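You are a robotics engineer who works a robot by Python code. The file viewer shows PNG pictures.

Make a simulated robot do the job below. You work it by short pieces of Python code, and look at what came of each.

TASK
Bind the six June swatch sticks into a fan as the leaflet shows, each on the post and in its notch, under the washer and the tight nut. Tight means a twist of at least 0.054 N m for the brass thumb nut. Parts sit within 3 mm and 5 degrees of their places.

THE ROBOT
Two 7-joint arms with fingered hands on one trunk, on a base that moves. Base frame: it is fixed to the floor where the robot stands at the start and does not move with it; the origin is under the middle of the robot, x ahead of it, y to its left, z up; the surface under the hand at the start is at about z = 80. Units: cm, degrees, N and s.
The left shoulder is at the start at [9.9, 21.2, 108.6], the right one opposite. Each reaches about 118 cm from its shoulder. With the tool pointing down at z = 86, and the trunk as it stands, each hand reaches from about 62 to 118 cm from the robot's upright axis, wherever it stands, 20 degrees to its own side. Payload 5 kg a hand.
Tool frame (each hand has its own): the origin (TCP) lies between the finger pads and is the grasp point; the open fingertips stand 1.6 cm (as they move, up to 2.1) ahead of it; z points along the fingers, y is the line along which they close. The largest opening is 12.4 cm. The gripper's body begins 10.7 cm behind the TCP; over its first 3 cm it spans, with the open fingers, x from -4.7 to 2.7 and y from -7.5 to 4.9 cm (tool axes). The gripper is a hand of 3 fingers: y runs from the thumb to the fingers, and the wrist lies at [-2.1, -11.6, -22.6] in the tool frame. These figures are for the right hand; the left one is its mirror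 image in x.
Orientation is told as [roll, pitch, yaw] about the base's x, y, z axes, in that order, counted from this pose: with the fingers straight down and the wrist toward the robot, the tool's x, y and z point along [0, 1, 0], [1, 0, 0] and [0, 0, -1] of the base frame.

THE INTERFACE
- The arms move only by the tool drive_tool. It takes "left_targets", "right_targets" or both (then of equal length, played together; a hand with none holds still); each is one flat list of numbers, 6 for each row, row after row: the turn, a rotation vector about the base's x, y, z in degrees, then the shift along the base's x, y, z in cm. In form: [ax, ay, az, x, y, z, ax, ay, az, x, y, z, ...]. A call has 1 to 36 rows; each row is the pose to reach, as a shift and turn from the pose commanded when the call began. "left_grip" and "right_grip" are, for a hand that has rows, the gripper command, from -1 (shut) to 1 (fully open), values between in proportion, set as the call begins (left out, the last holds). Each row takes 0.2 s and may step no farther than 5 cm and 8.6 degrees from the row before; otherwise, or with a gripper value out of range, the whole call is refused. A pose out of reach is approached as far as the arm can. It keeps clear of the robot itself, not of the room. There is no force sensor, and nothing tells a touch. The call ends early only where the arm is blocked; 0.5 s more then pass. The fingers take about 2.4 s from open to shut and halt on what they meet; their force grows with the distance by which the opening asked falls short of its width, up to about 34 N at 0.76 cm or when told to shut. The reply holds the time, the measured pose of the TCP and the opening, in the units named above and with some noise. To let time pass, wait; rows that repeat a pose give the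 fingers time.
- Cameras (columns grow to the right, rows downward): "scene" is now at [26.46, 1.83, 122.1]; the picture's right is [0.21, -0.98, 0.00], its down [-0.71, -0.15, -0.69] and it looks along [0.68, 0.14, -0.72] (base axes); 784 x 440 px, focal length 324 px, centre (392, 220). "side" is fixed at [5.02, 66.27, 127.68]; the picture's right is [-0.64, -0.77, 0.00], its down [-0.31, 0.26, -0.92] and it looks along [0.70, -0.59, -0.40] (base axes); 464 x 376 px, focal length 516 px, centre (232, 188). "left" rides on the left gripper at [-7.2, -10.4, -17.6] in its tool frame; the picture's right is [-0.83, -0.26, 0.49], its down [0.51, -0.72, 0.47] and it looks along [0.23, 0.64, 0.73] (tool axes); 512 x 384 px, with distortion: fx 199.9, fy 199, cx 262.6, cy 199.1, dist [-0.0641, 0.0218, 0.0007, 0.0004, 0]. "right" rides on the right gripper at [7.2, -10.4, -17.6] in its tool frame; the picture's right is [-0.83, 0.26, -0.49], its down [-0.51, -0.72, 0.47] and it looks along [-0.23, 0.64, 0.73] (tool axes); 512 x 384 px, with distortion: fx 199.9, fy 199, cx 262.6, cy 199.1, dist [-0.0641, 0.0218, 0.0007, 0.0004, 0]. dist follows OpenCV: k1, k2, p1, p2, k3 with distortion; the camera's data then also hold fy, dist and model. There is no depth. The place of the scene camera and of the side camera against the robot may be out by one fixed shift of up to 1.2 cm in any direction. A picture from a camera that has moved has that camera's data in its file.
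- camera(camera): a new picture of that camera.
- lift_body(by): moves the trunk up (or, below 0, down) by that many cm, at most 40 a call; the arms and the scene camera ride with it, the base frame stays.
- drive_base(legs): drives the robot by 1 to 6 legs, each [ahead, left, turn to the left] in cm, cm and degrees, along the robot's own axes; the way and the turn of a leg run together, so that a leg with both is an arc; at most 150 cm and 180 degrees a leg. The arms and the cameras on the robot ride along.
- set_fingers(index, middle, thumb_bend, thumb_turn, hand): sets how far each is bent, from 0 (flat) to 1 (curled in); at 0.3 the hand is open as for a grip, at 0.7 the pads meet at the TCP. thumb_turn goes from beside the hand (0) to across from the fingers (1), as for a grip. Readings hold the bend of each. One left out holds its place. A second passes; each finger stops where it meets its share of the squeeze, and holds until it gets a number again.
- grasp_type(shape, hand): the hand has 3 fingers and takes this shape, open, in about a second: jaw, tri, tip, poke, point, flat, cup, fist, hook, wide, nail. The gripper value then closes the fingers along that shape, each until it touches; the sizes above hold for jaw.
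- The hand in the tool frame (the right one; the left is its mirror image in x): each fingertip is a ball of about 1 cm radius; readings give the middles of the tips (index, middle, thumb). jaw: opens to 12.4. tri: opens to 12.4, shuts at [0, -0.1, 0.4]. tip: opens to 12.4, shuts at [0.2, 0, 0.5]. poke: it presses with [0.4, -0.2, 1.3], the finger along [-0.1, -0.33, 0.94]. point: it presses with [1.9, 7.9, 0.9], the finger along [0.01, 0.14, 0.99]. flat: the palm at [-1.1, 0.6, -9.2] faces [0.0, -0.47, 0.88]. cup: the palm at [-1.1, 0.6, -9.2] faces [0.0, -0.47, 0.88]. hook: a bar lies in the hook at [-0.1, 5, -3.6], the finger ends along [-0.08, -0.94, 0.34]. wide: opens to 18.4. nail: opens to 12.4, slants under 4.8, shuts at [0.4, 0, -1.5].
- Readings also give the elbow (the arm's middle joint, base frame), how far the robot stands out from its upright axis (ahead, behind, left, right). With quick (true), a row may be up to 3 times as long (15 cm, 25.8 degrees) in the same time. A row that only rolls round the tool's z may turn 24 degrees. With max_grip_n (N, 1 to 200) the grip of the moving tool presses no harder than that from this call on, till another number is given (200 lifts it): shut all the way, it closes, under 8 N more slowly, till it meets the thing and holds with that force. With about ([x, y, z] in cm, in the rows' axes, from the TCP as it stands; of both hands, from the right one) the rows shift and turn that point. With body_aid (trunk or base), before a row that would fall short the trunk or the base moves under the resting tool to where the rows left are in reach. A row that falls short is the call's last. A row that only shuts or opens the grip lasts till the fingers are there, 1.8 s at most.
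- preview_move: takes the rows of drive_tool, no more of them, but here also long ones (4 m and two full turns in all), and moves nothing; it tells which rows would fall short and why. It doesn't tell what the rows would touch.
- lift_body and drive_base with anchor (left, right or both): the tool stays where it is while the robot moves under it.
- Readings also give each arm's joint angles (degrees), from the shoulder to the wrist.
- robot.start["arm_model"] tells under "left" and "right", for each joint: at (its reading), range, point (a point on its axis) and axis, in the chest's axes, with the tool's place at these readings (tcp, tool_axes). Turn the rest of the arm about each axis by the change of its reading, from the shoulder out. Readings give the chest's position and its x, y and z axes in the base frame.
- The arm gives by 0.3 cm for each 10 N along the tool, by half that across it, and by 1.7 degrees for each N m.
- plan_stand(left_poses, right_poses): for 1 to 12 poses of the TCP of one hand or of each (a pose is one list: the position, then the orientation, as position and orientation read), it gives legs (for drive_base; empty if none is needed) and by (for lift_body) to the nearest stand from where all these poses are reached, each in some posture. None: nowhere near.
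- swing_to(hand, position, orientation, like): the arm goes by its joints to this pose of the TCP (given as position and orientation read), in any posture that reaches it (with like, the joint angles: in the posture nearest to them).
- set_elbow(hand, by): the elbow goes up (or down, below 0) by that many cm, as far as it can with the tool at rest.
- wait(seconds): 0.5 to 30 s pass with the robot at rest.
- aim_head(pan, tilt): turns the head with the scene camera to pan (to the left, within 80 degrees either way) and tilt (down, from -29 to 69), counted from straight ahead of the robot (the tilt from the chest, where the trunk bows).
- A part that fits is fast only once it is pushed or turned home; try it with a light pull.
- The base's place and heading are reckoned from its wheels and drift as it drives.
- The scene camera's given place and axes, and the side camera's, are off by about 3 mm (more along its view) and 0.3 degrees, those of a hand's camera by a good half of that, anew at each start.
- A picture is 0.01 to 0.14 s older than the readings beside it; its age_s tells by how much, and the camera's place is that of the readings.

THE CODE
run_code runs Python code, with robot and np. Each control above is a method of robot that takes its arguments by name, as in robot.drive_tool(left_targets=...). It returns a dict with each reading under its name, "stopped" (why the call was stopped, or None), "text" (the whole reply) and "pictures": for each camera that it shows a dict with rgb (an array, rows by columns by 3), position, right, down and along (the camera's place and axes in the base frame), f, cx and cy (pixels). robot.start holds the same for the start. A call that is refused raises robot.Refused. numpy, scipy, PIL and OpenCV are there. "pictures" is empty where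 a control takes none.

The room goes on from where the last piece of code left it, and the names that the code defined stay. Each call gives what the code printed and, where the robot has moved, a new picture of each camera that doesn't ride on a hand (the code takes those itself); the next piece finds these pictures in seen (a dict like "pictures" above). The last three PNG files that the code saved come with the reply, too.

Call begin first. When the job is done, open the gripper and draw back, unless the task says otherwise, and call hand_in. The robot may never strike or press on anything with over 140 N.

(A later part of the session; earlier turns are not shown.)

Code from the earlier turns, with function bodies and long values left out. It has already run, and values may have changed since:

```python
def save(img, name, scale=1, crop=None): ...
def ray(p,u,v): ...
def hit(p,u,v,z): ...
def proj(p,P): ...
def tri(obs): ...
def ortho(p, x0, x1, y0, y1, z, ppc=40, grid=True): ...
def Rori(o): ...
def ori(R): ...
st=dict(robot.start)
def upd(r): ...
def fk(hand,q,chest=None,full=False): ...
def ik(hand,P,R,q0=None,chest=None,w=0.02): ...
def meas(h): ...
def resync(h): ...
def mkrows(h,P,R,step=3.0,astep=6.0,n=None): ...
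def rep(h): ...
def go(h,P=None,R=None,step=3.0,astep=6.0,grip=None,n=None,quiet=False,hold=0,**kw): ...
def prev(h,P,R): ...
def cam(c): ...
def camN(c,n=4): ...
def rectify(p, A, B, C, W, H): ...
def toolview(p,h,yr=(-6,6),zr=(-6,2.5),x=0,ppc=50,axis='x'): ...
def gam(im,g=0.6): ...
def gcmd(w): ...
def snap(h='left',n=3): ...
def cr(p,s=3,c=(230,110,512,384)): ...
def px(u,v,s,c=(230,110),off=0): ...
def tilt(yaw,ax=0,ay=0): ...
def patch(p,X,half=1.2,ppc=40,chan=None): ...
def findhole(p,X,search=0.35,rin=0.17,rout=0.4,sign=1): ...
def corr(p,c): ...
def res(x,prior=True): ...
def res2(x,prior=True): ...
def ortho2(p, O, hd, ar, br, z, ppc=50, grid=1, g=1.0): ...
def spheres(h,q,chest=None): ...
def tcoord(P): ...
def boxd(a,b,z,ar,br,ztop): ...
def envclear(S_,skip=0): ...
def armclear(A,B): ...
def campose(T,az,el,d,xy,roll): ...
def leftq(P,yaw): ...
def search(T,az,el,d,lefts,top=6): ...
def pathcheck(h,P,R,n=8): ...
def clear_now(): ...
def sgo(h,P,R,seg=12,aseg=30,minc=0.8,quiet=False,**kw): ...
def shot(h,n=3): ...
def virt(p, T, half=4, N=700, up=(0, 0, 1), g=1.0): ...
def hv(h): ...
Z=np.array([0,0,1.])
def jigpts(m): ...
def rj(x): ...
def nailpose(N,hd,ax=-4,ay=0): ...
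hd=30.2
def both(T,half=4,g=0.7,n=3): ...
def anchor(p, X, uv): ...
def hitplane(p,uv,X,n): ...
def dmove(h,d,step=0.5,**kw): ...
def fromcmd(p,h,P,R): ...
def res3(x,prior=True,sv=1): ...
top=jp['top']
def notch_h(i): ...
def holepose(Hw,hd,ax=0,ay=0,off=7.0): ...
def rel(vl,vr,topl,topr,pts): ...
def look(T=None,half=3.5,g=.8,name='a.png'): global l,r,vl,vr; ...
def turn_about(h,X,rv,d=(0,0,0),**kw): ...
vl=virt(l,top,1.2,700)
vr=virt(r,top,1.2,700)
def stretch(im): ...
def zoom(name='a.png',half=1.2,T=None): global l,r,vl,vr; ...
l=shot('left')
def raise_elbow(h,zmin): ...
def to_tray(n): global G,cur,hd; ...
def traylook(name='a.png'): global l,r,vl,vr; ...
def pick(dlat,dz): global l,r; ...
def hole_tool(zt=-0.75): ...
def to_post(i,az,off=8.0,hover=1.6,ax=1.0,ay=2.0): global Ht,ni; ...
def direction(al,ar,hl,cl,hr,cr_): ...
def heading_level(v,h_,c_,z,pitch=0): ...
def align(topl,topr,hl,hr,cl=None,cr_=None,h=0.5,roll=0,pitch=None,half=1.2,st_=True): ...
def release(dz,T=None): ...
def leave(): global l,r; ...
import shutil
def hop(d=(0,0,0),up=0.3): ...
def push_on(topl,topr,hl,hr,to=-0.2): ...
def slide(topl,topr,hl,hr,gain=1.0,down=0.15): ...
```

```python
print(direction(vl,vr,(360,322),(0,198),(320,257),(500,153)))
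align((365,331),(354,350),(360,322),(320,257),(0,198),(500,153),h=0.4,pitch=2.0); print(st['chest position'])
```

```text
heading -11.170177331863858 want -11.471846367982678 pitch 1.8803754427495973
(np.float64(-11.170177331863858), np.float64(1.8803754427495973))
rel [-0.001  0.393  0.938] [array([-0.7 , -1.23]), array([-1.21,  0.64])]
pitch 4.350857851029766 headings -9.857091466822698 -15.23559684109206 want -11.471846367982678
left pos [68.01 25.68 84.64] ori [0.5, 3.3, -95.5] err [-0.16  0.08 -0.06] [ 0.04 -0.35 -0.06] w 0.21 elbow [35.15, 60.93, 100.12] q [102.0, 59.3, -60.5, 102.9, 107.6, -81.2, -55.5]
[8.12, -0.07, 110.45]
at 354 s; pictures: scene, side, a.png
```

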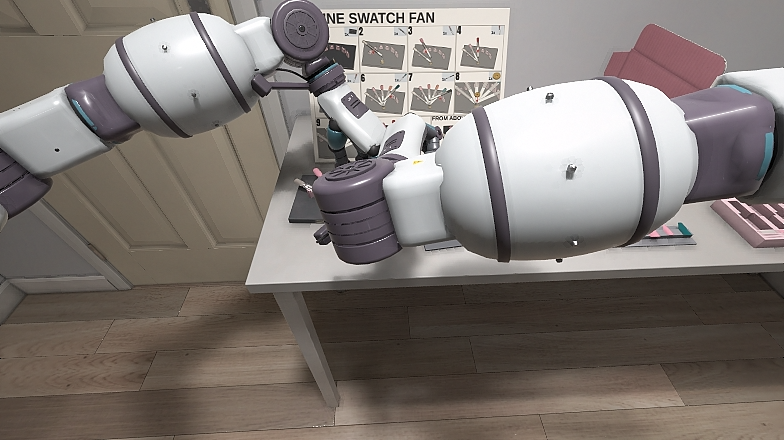

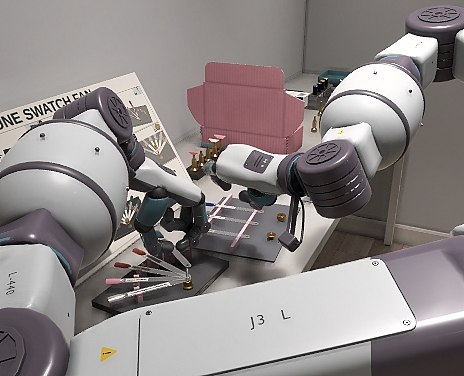

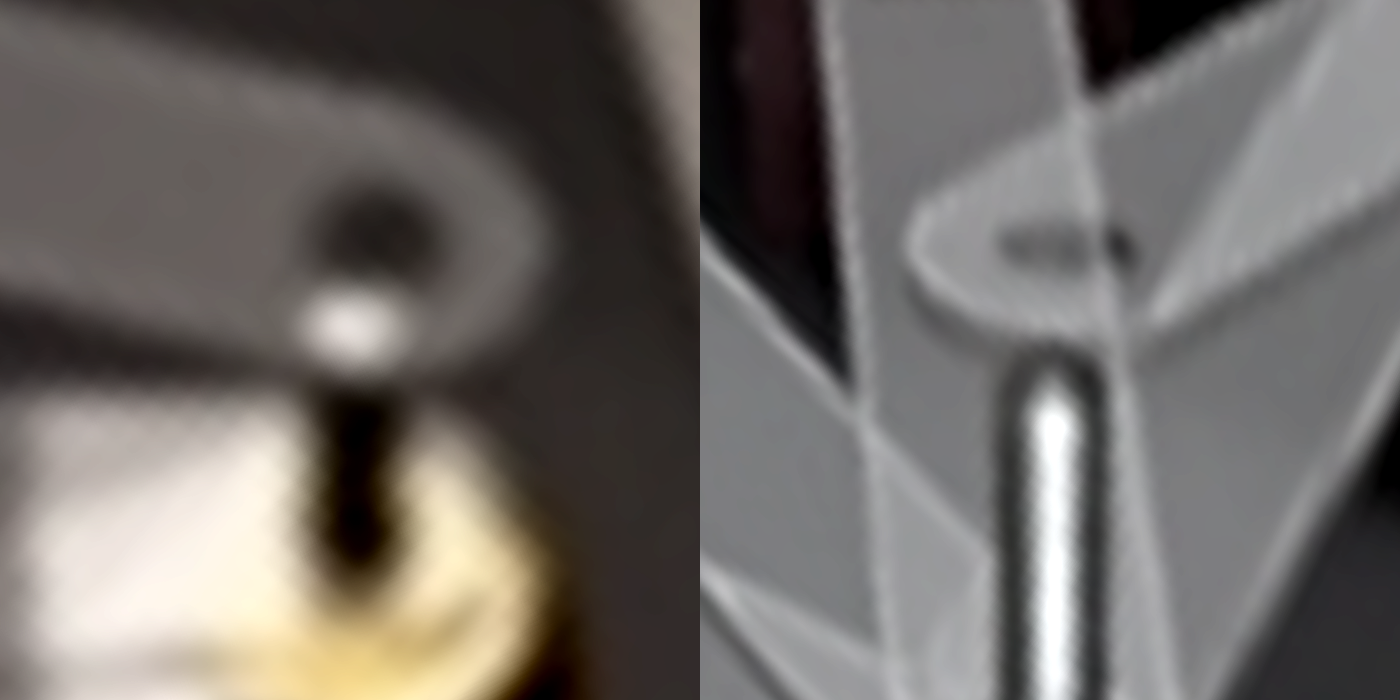

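```python
H,=rel(vl,vr,(353,327),(353,358),[((377,237),(367,247))])
turn_about('left',H,-1.3*Z+2.0*hv(notch_h(ni)-90),top+0.6*Z-H,astep=3,step=1); dmove('left',-0.25*Z,step=1); rep('left'); zoom()
```

```text
rel [-0.072 -0.096  0.49 ] [array([0.67, 1.1 ]), array([ 1.15, -0.57])]
left pos [68.15 25.61 84.76] ori [2.0, 3.2, -96.7] err [-0.09  0.04  0.  ] [ 0.18  0.13 -0.04] w 0.21 elbow [35.04, 60.69, 100.09] q [101.7, 59.5, -60.0, 103.5, 107.4, -80.8, -57.0]
at 356 s; pictures: scene, side, a.png
```

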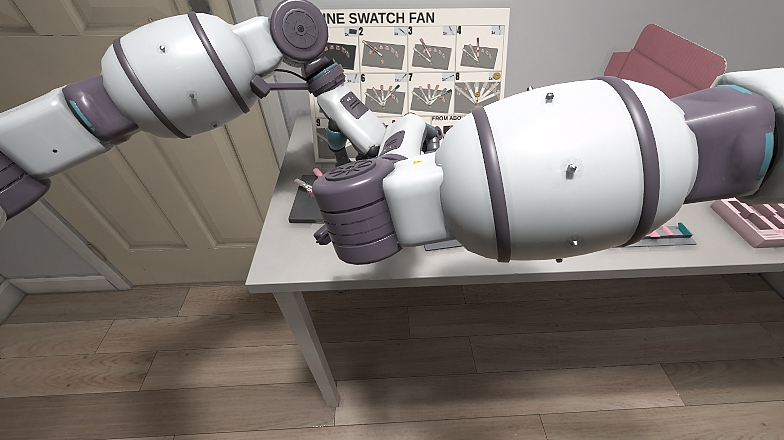

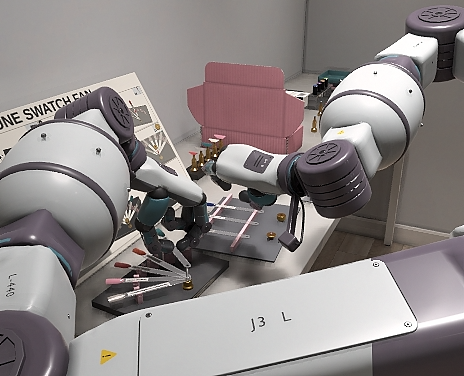

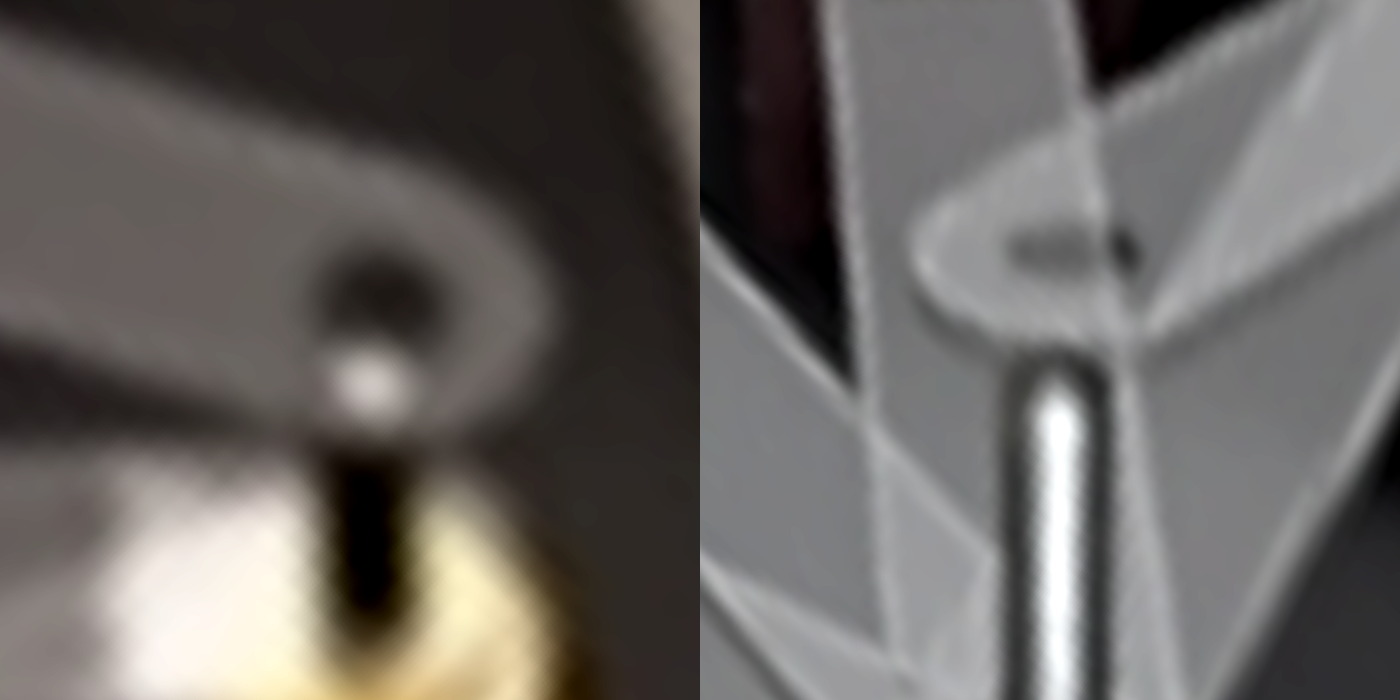

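```python
push_on((369,385),(358,360),(381,301),(373,252),to=-0.12)
```

```text
rel [-0.031 -0.081  0.458] [array([1.02, 1.75]), array([ 1.8 , -0.92])]
left pos [68.21 25.76 84.09] ori [2.0, 3.1, -96.6] err [-0.06  0.11 -0.09] [0.08 0.14 0.06] w 0.21 elbow [35.08, 60.79, 99.88] q [101.1, 59.5, -60.0, 103.4, 107.1, -80.5, -57.4]
at 357 s; pictures: scene, side, a.png
```

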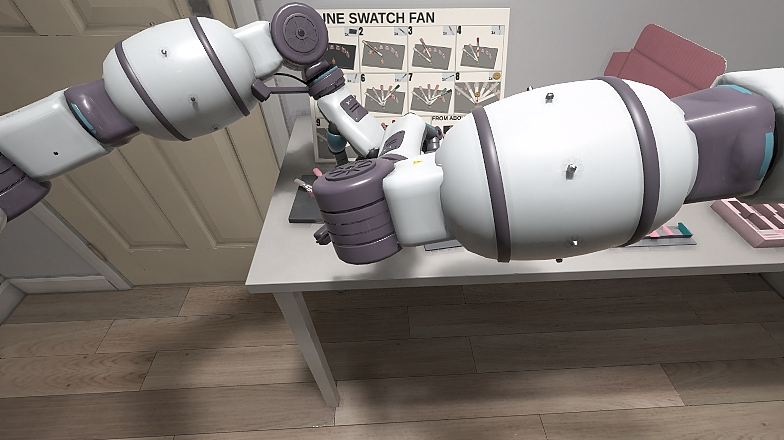

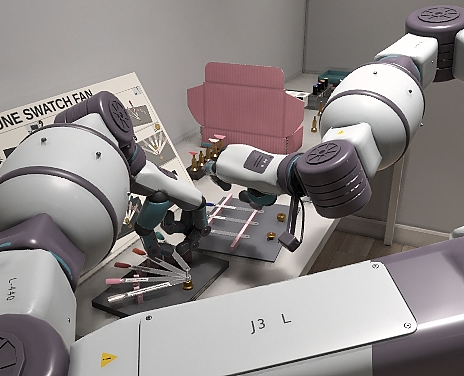

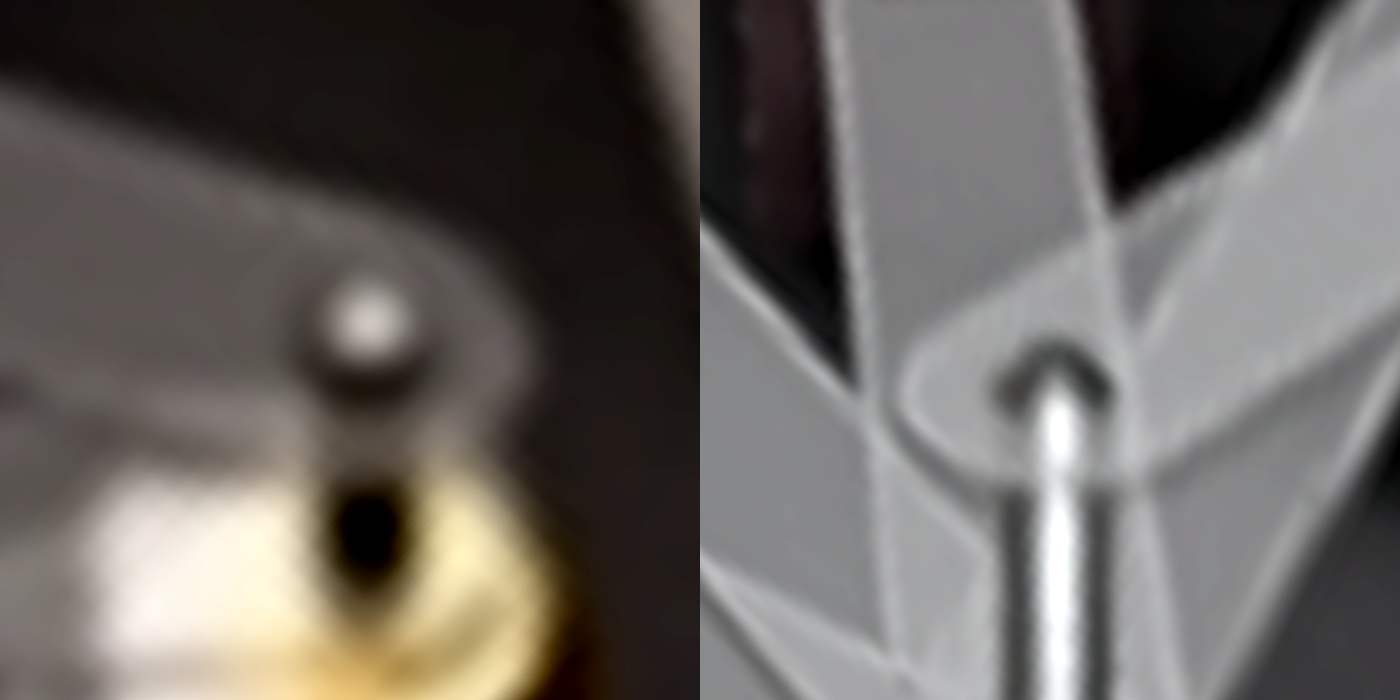

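```python
dmove('left',-0.7*Z,step=.36); rep('left'); look(top-Z+2*hv(notch_h(ni)),4.5)
save(ortho2(l,top,notch_h(ni),(-2,10),(-4,4),top[2]-.8,70,g=.7),'b.png')
```

```text
left pos [68.22 25.69 83.56] ori [2.0, 3.1, -96.6] err [-0.05  0.04  0.08] [0.08 0.14 0.06] w 0.21 elbow [35.07, 60.92, 99.45] q [100.6, 59.5, -60.1, 103.3, 106.8, -80.1, -57.8]
at 358 s; pictures: scene, side, a.png, b.png
```

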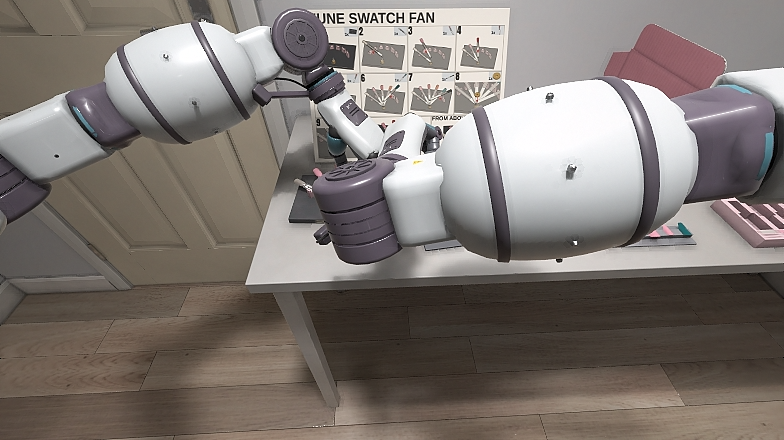

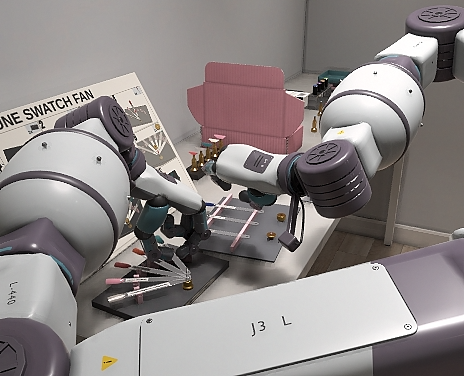

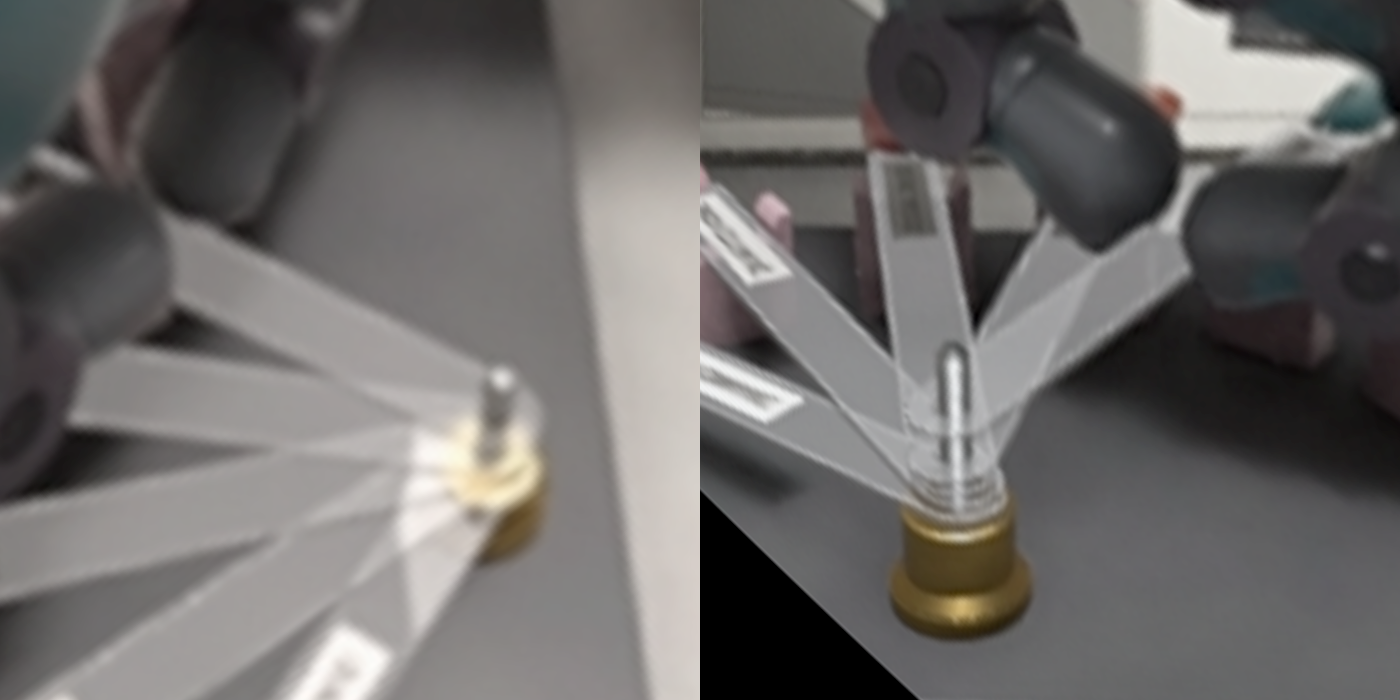

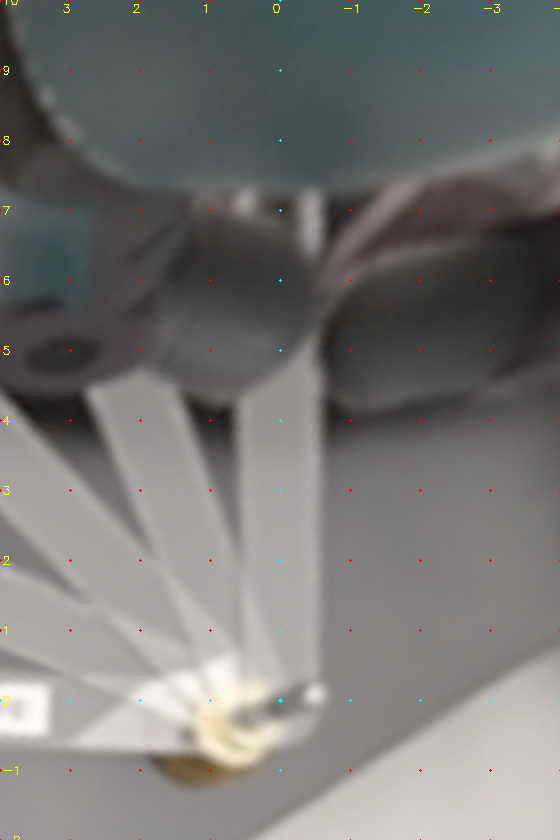

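```python
release(-0.48); leave(); shutil.copy('a.png','c.png'); to_tray('grey'); print(st['chest position'])
```

```text
left pos [68.29 25.8  83.25] ori [2.2, 3.2, -96.8] err [0.02 0.15 0.25] [ 0.16 -0.07 -0.15] w 0.25 elbow [34.7, 60.53, 99.29] q [100.3, 59.5, -60.0, 103.3, 106.6, -79.9, -58.0]
1.14 [[-0.49, 1.61, -1.35], [1.11, -0.46, -5.74], [-0.35, -1.64, -1.68]]
left pos [75.63  7.48 82.06] ori [0.2, -1.8, -56.8] err [-0.06  0.09 -0.03] [-0.14 -0.33 -0.09] w 1.14 elbow [43.88, 53.08, 96.91] q [105.1, 45.8, -67.6, 106.2, 78.1, -61.8, -0.6]
right pos [82.48 -5.99 92.45] ori [-65.7, -37.7, 51.5] err [ 0.03 -0.42 -0.32] [-0.03  0.11  0.04] w 1.47 elbow [51.1, -45.44, 114.47] q [136.8, 33.7, -121.9, 121.2, -15.1, -85.6, 71.1]
clear [5.1 3.2 4.5]
left hole [-0.019 -0.001  0.   ] 33.893593 w 1.14 [[-0.62, 1.58, -1.48], [1.11, -0.46, -5.74], [-0.28, -1.62, -1.64]]
[8.33, 0.12, 109.86]
at 378 s; pictures: scene, side, b.png, c.png, a.png
```

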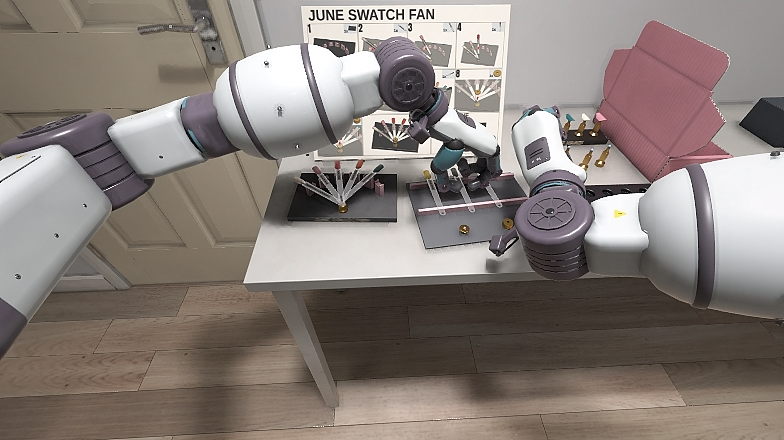

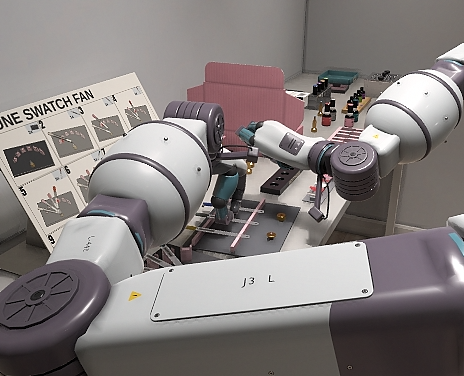

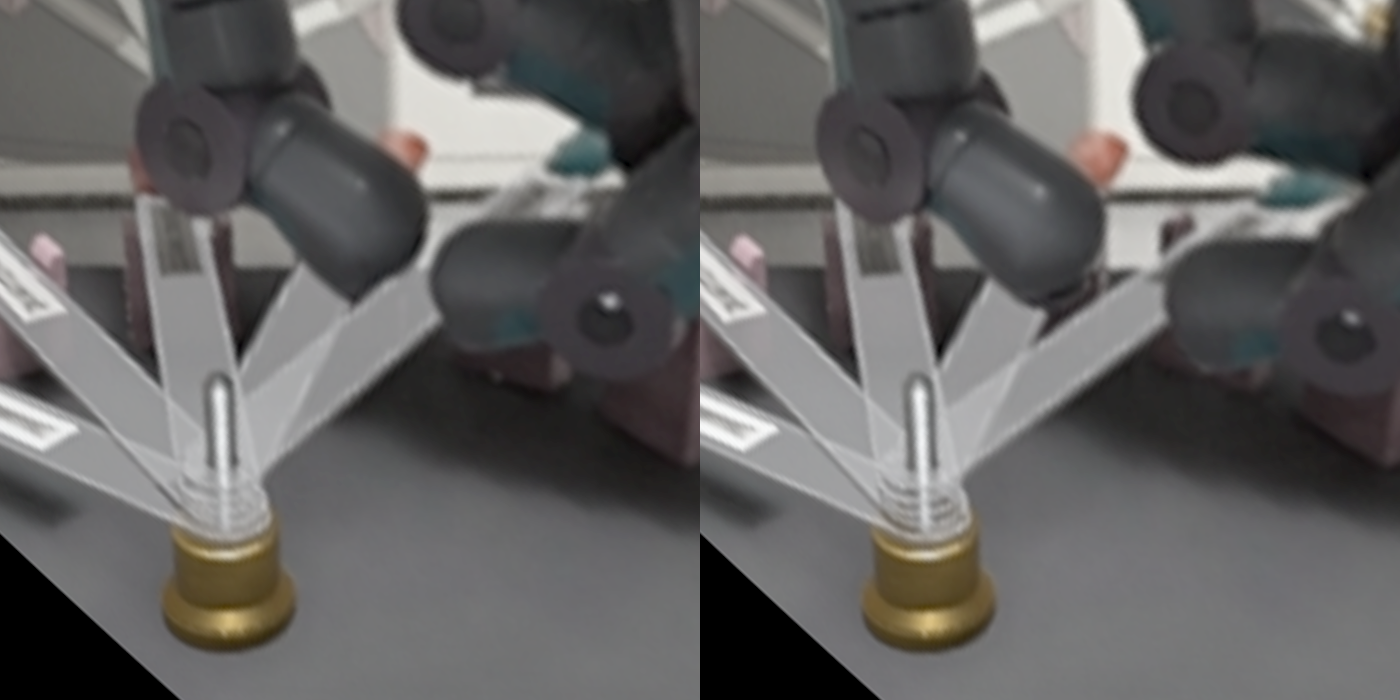

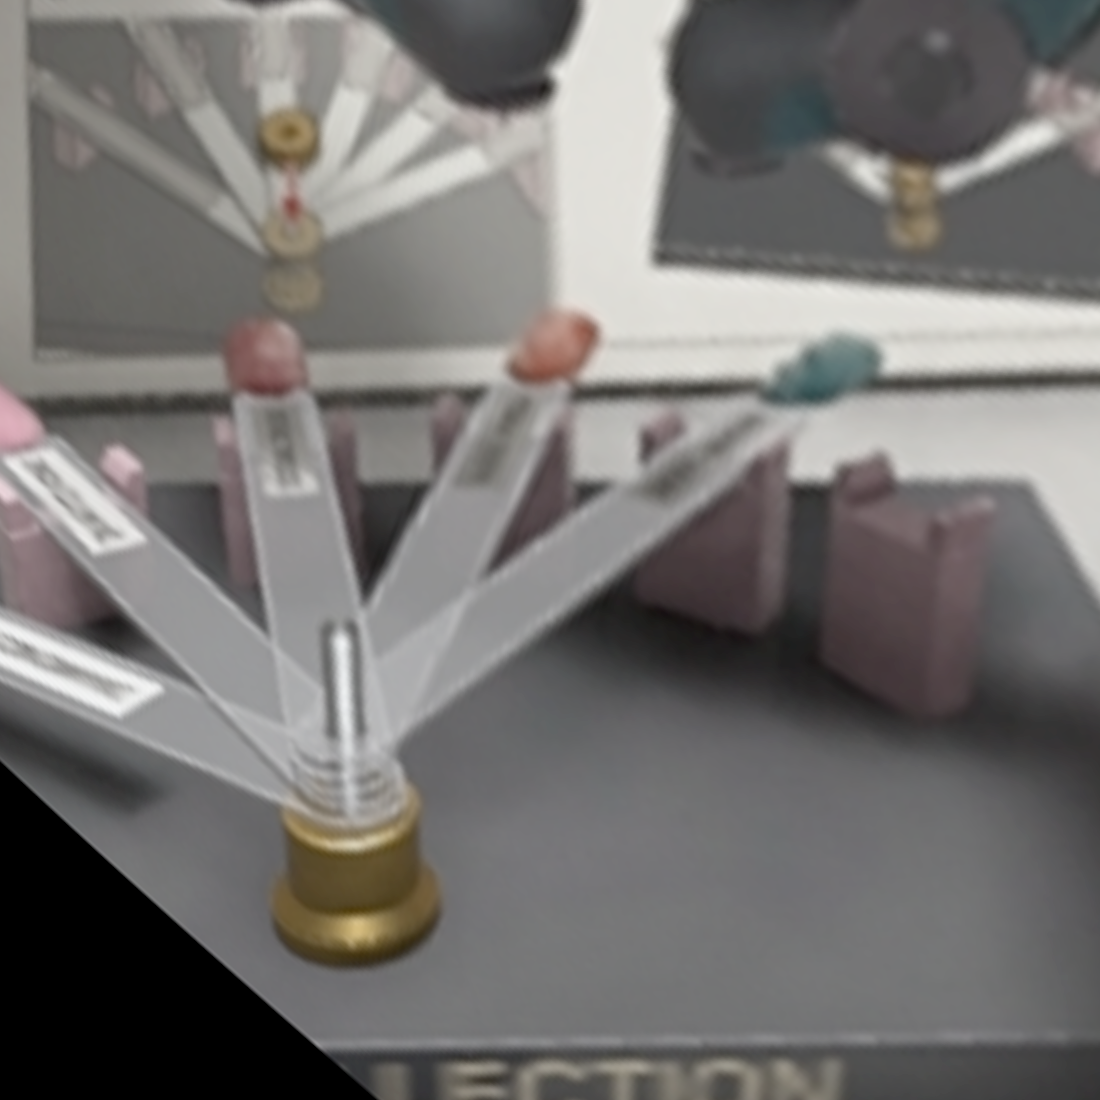

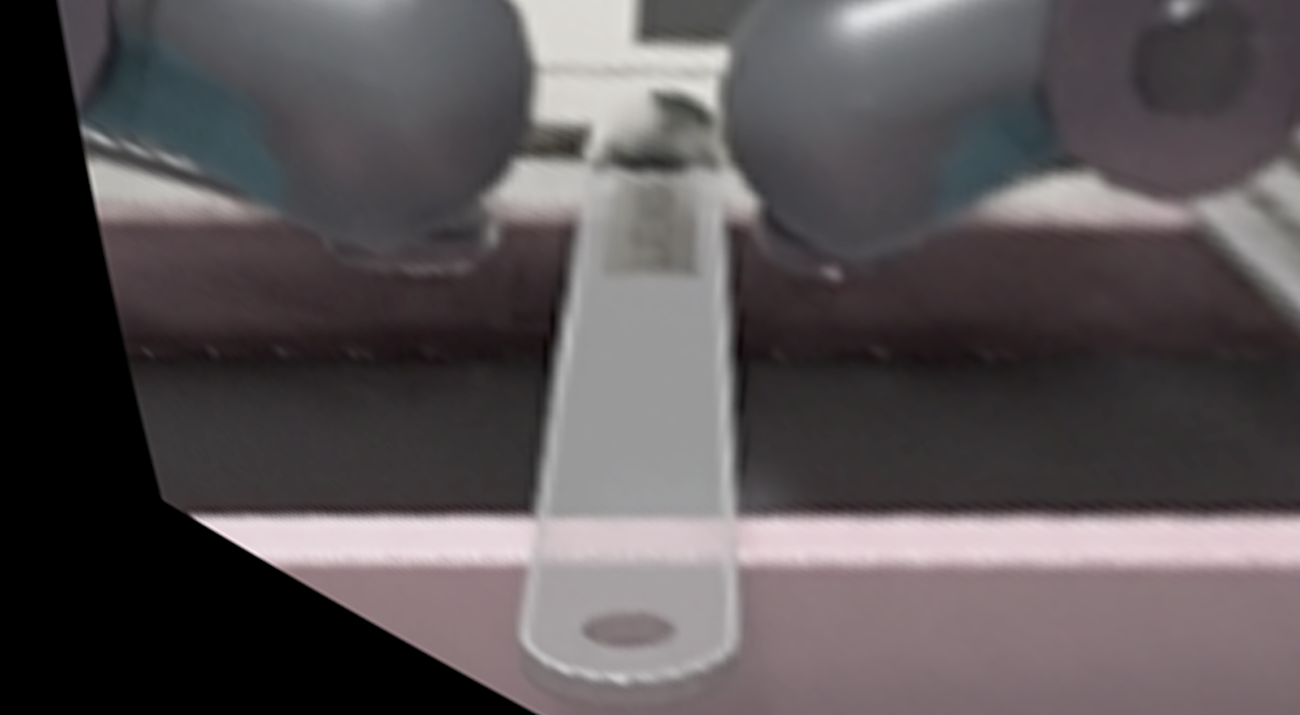

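```python
dmove('left',-0.1*hv(hd+90)-0.68*Z,step=.35); rep('left'); traylook(); print(st['chest position'])
```

```text
left pos [75.62  7.42 81.41] ori [0.2, -1.8, -56.8] err [-0.12  0.12 -0.  ] [-0.14 -0.33 -0.09] w 1.14 elbow [43.45, 53.18, 96.56] q [104.5, 45.8, -68.0, 106.0, 77.6, -61.2, -0.8]
left hole [-0.114  0.111  0.   ] 33.955536 w 1.14 [[-0.62, 1.58, -1.48], [1.11, -0.46, -5.74], [-0.28, -1.62, -1.64]]
[8.32, 0.11, 109.87]
at 379 s; pictures: scene, side, a.png
```

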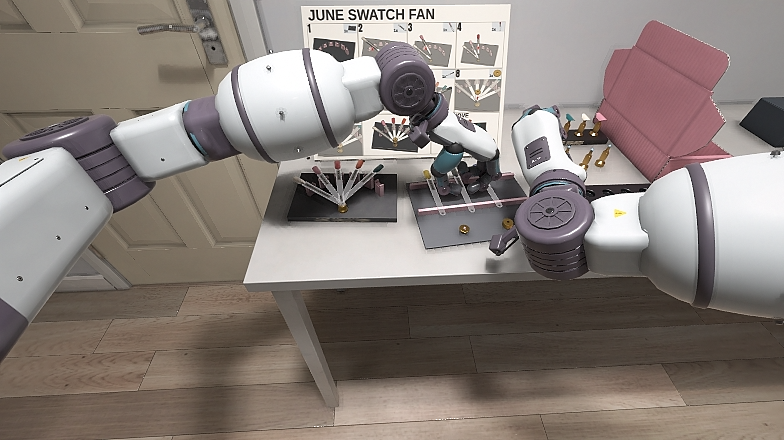

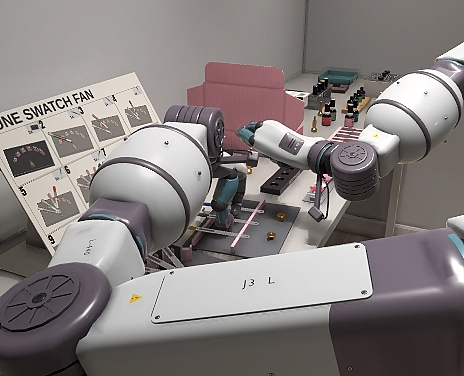

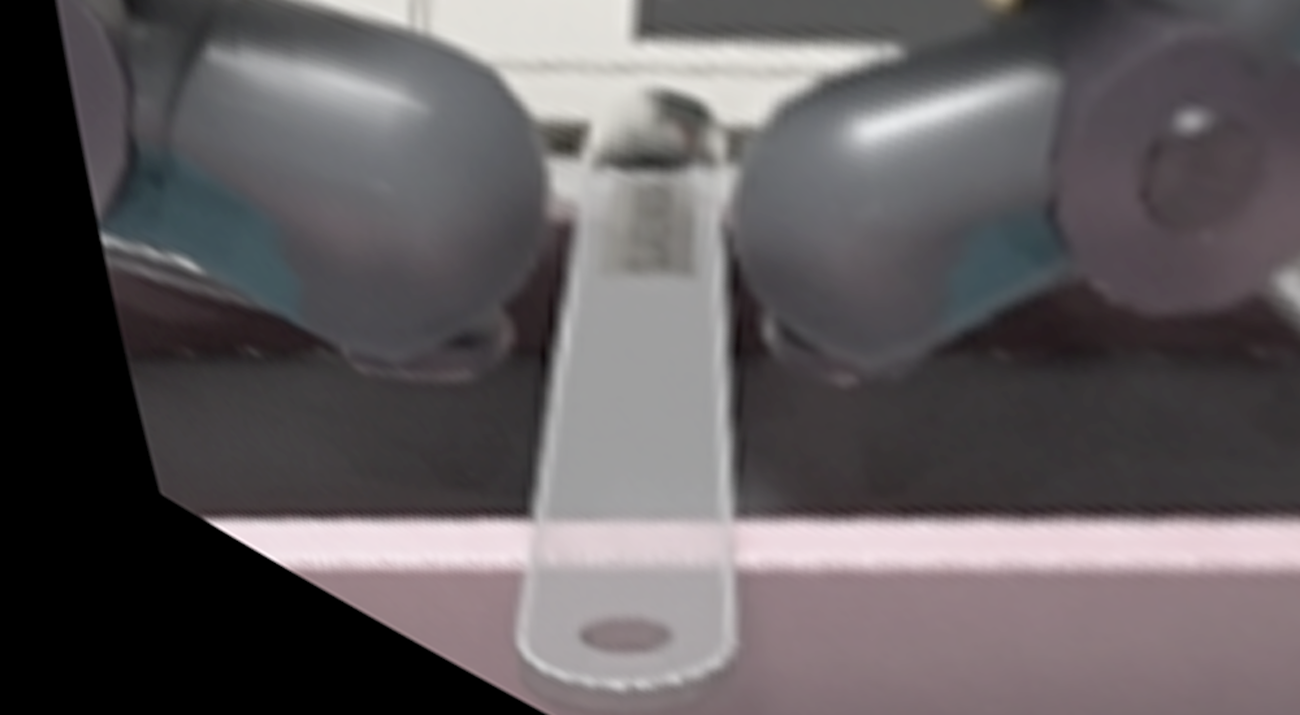

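```python
pick(0,0)
P,R=holepose(top-1.2*Z,notch_h(5),ax=3,ay=3,off=6); ql,e=ik('left',P,R,[101,59,-60,103,107,-81,-57]); print(np.round(ql),e); sl=spheres('left',ql)
for az,el,d,xy,roll in [(28,30,17.5,(-.95,-.5),120),(28,30,19,(-1.05,-.6),120),(24,30,19,(-1.05,-.6),120),(28,30,19,(-1.05,-.6),130),(28,30,20,(-1.1,-.65),125),(24,30,20,(-1.1,-.65),135)]:
    P,R=campose(top,az,el,d,xy,roll); q,e=ik('right',P,R,[133,11,-106,122,18,-107,76]); s_=spheres('right',q)
    print(az,el,d,xy,roll,np.round(q),round(e,2),round(envclear(s_).min(),1),round(armclear(s_,sl),1))
```

```text
left pos [75.61  7.42 81.42] ori [0.2, -1.8, -56.8] err [-0.13  0.12  0.01] [-0.14 -0.33 -0.09] w 1.14 elbow [43.45, 53.18, 96.56] q [104.5, 45.8, -68.0, 106.0, 77.6, -61.2, -0.8]
0.43 [[-0.6, 1.2, -1.43], [1.24, -0.39, -6.75], [-0.31, -1.34, -1.52]]
0.43
[102.  55. -60. 101. 110. -90. -74.] 0.00021272061857315647
28 30 17.5 (-0.95, -0.5) 120 [ 134.   12. -106.  123.   19. -108.   75.] 0.0 6.2 3.3
28 30 19 (-1.05, -0.6) 120 [ 134.   12. -105.  125.   21. -114.   77.] 0.0 7.7 4.6
24 30 19 (-1.05, -0.6) 120 [ 142.    7. -111.  124.   31. -115.   88.] 0.0 7.8 4.6
28 30 19 (-1.05, -0.6) 130 [ 132.   13. -104.  125.   25. -115.   86.] 0.0 5.6 5.1
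28 30 20 (-1.1, -0.65) 125 [ 138.   11. -108.  126.   29. -115.   88.] 0.0 7.4 5.7
24 30 20 (-1.1, -0.65) 135 [ 143.    8. -112.  127.   43. -115.  107.] 0.0 4.9 6.7
at 383 s; pictures: scene, side, a.png, b.png
```

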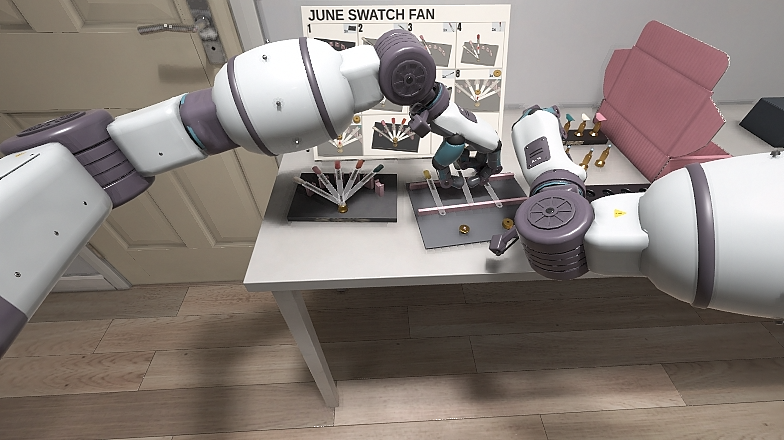

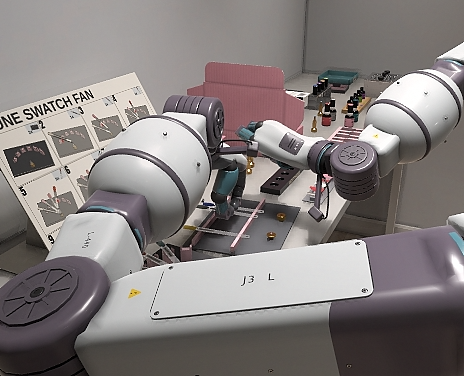

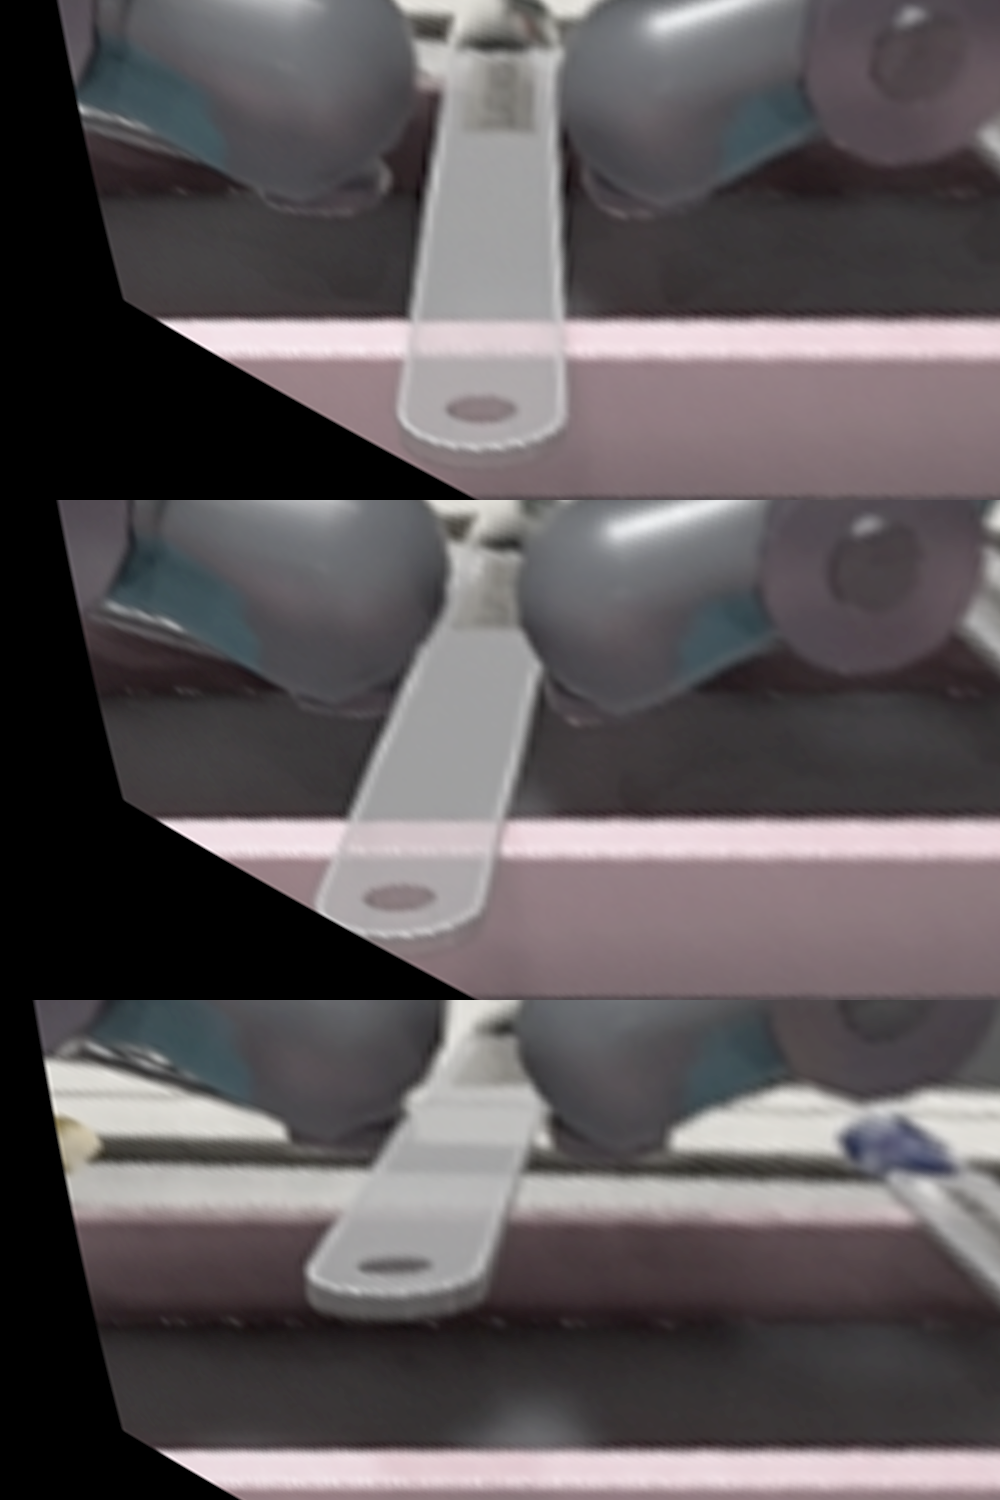

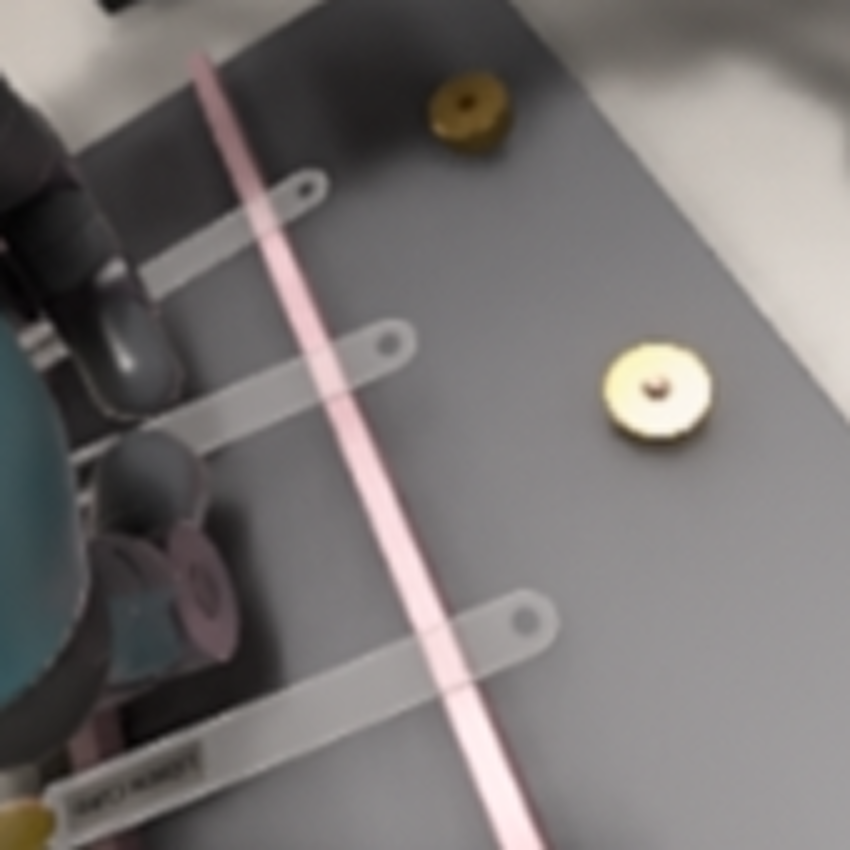

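```python
to_post(5,29,off=7.5,hover=1.0,ax=3,ay=3); print(st['chest position'])
```

```text
hole tool [-5.392 -0.857 -0.755] [307.239 218.365] 36.388317
left pos [67.25 24.08 85.51] ori [2.8, 3.0, -115.9] err [0.06 0.26 0.04] [ 0.09  0.18 -0.14] w 0.39 elbow [38.12, 58.78, 99.57] q [104.3, 55.7, -60.7, 101.5, 111.9, -90.2, -71.5]
right pos [69.29 11.32 91.31] ori [-41.4, -29.2, 30.6] err [-0.13 -0.25 -0.12] [ 0.06 -0.06  0.16] w 1.47 elbow [57.12, -27.7, 114.76] q [135.1, 12.0, -106.4, 122.8, 19.4, -106.5, 75.9]
clear [6.6 7.8 1.4]
[8.41, -0.13, 109.56]
at 396 s; pictures: scene, side, a.png
```

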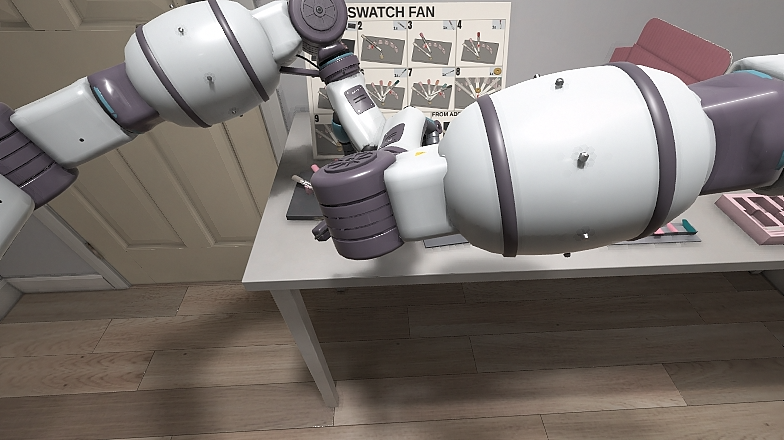

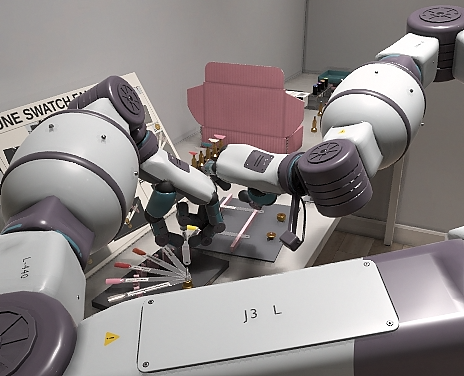

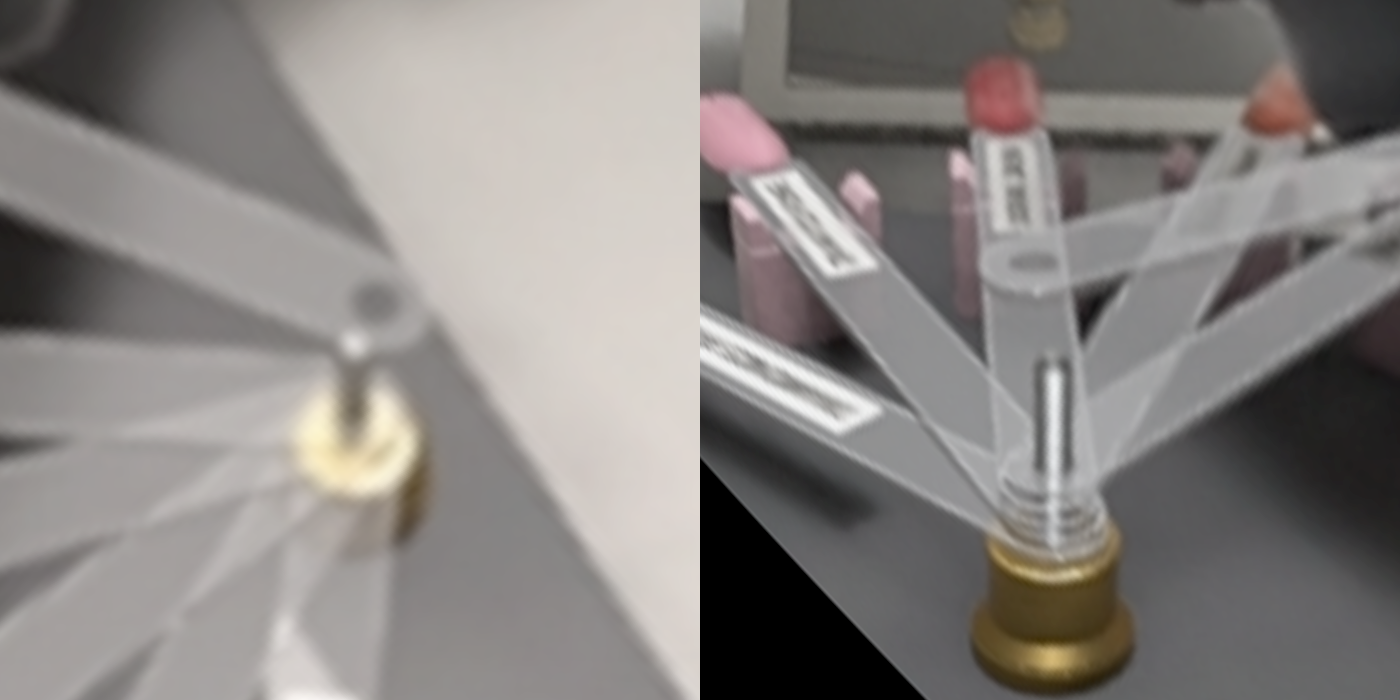

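```python
h_,p_=direction(vl,vr,(375,300),(0,138),(333,262),(650,179))
H,=rel(vl,vr,(353,344),(354,356),[((375,300),(333,262))])
turn_about('left',H,np.clip(notch_h(ni)-h_,-4,4)*Z+np.clip(1.5-p_,-4,4)*hv(notch_h(ni)-90),top+0.8*Z-H,astep=2,step=1); dmove('left',-0.4*Z,step=1); rep('left'); print(clear_now()); zoom()
```

```text
heading -32.926703547926095 want -33.32957591851968 pitch 1.5418532360161834
rel [-0.195  0.122  1.102] [array([0.24, 0.25]), array([ 0.32, -0.13])]
left pos [67.27 23.78 84.68] ori [3.1, 2.9, -116.3] err [-0.1   0.12 -0.09] [-0.15 -0.08 -0.15] w 0.39 elbow [38.42, 58.45, 98.94] q [104.4, 55.3, -60.8, 101.4, 111.7, -90.0, -72.0]
[5.7 7.7 1.9]
at 397 s; pictures: scene, side, a.png
```

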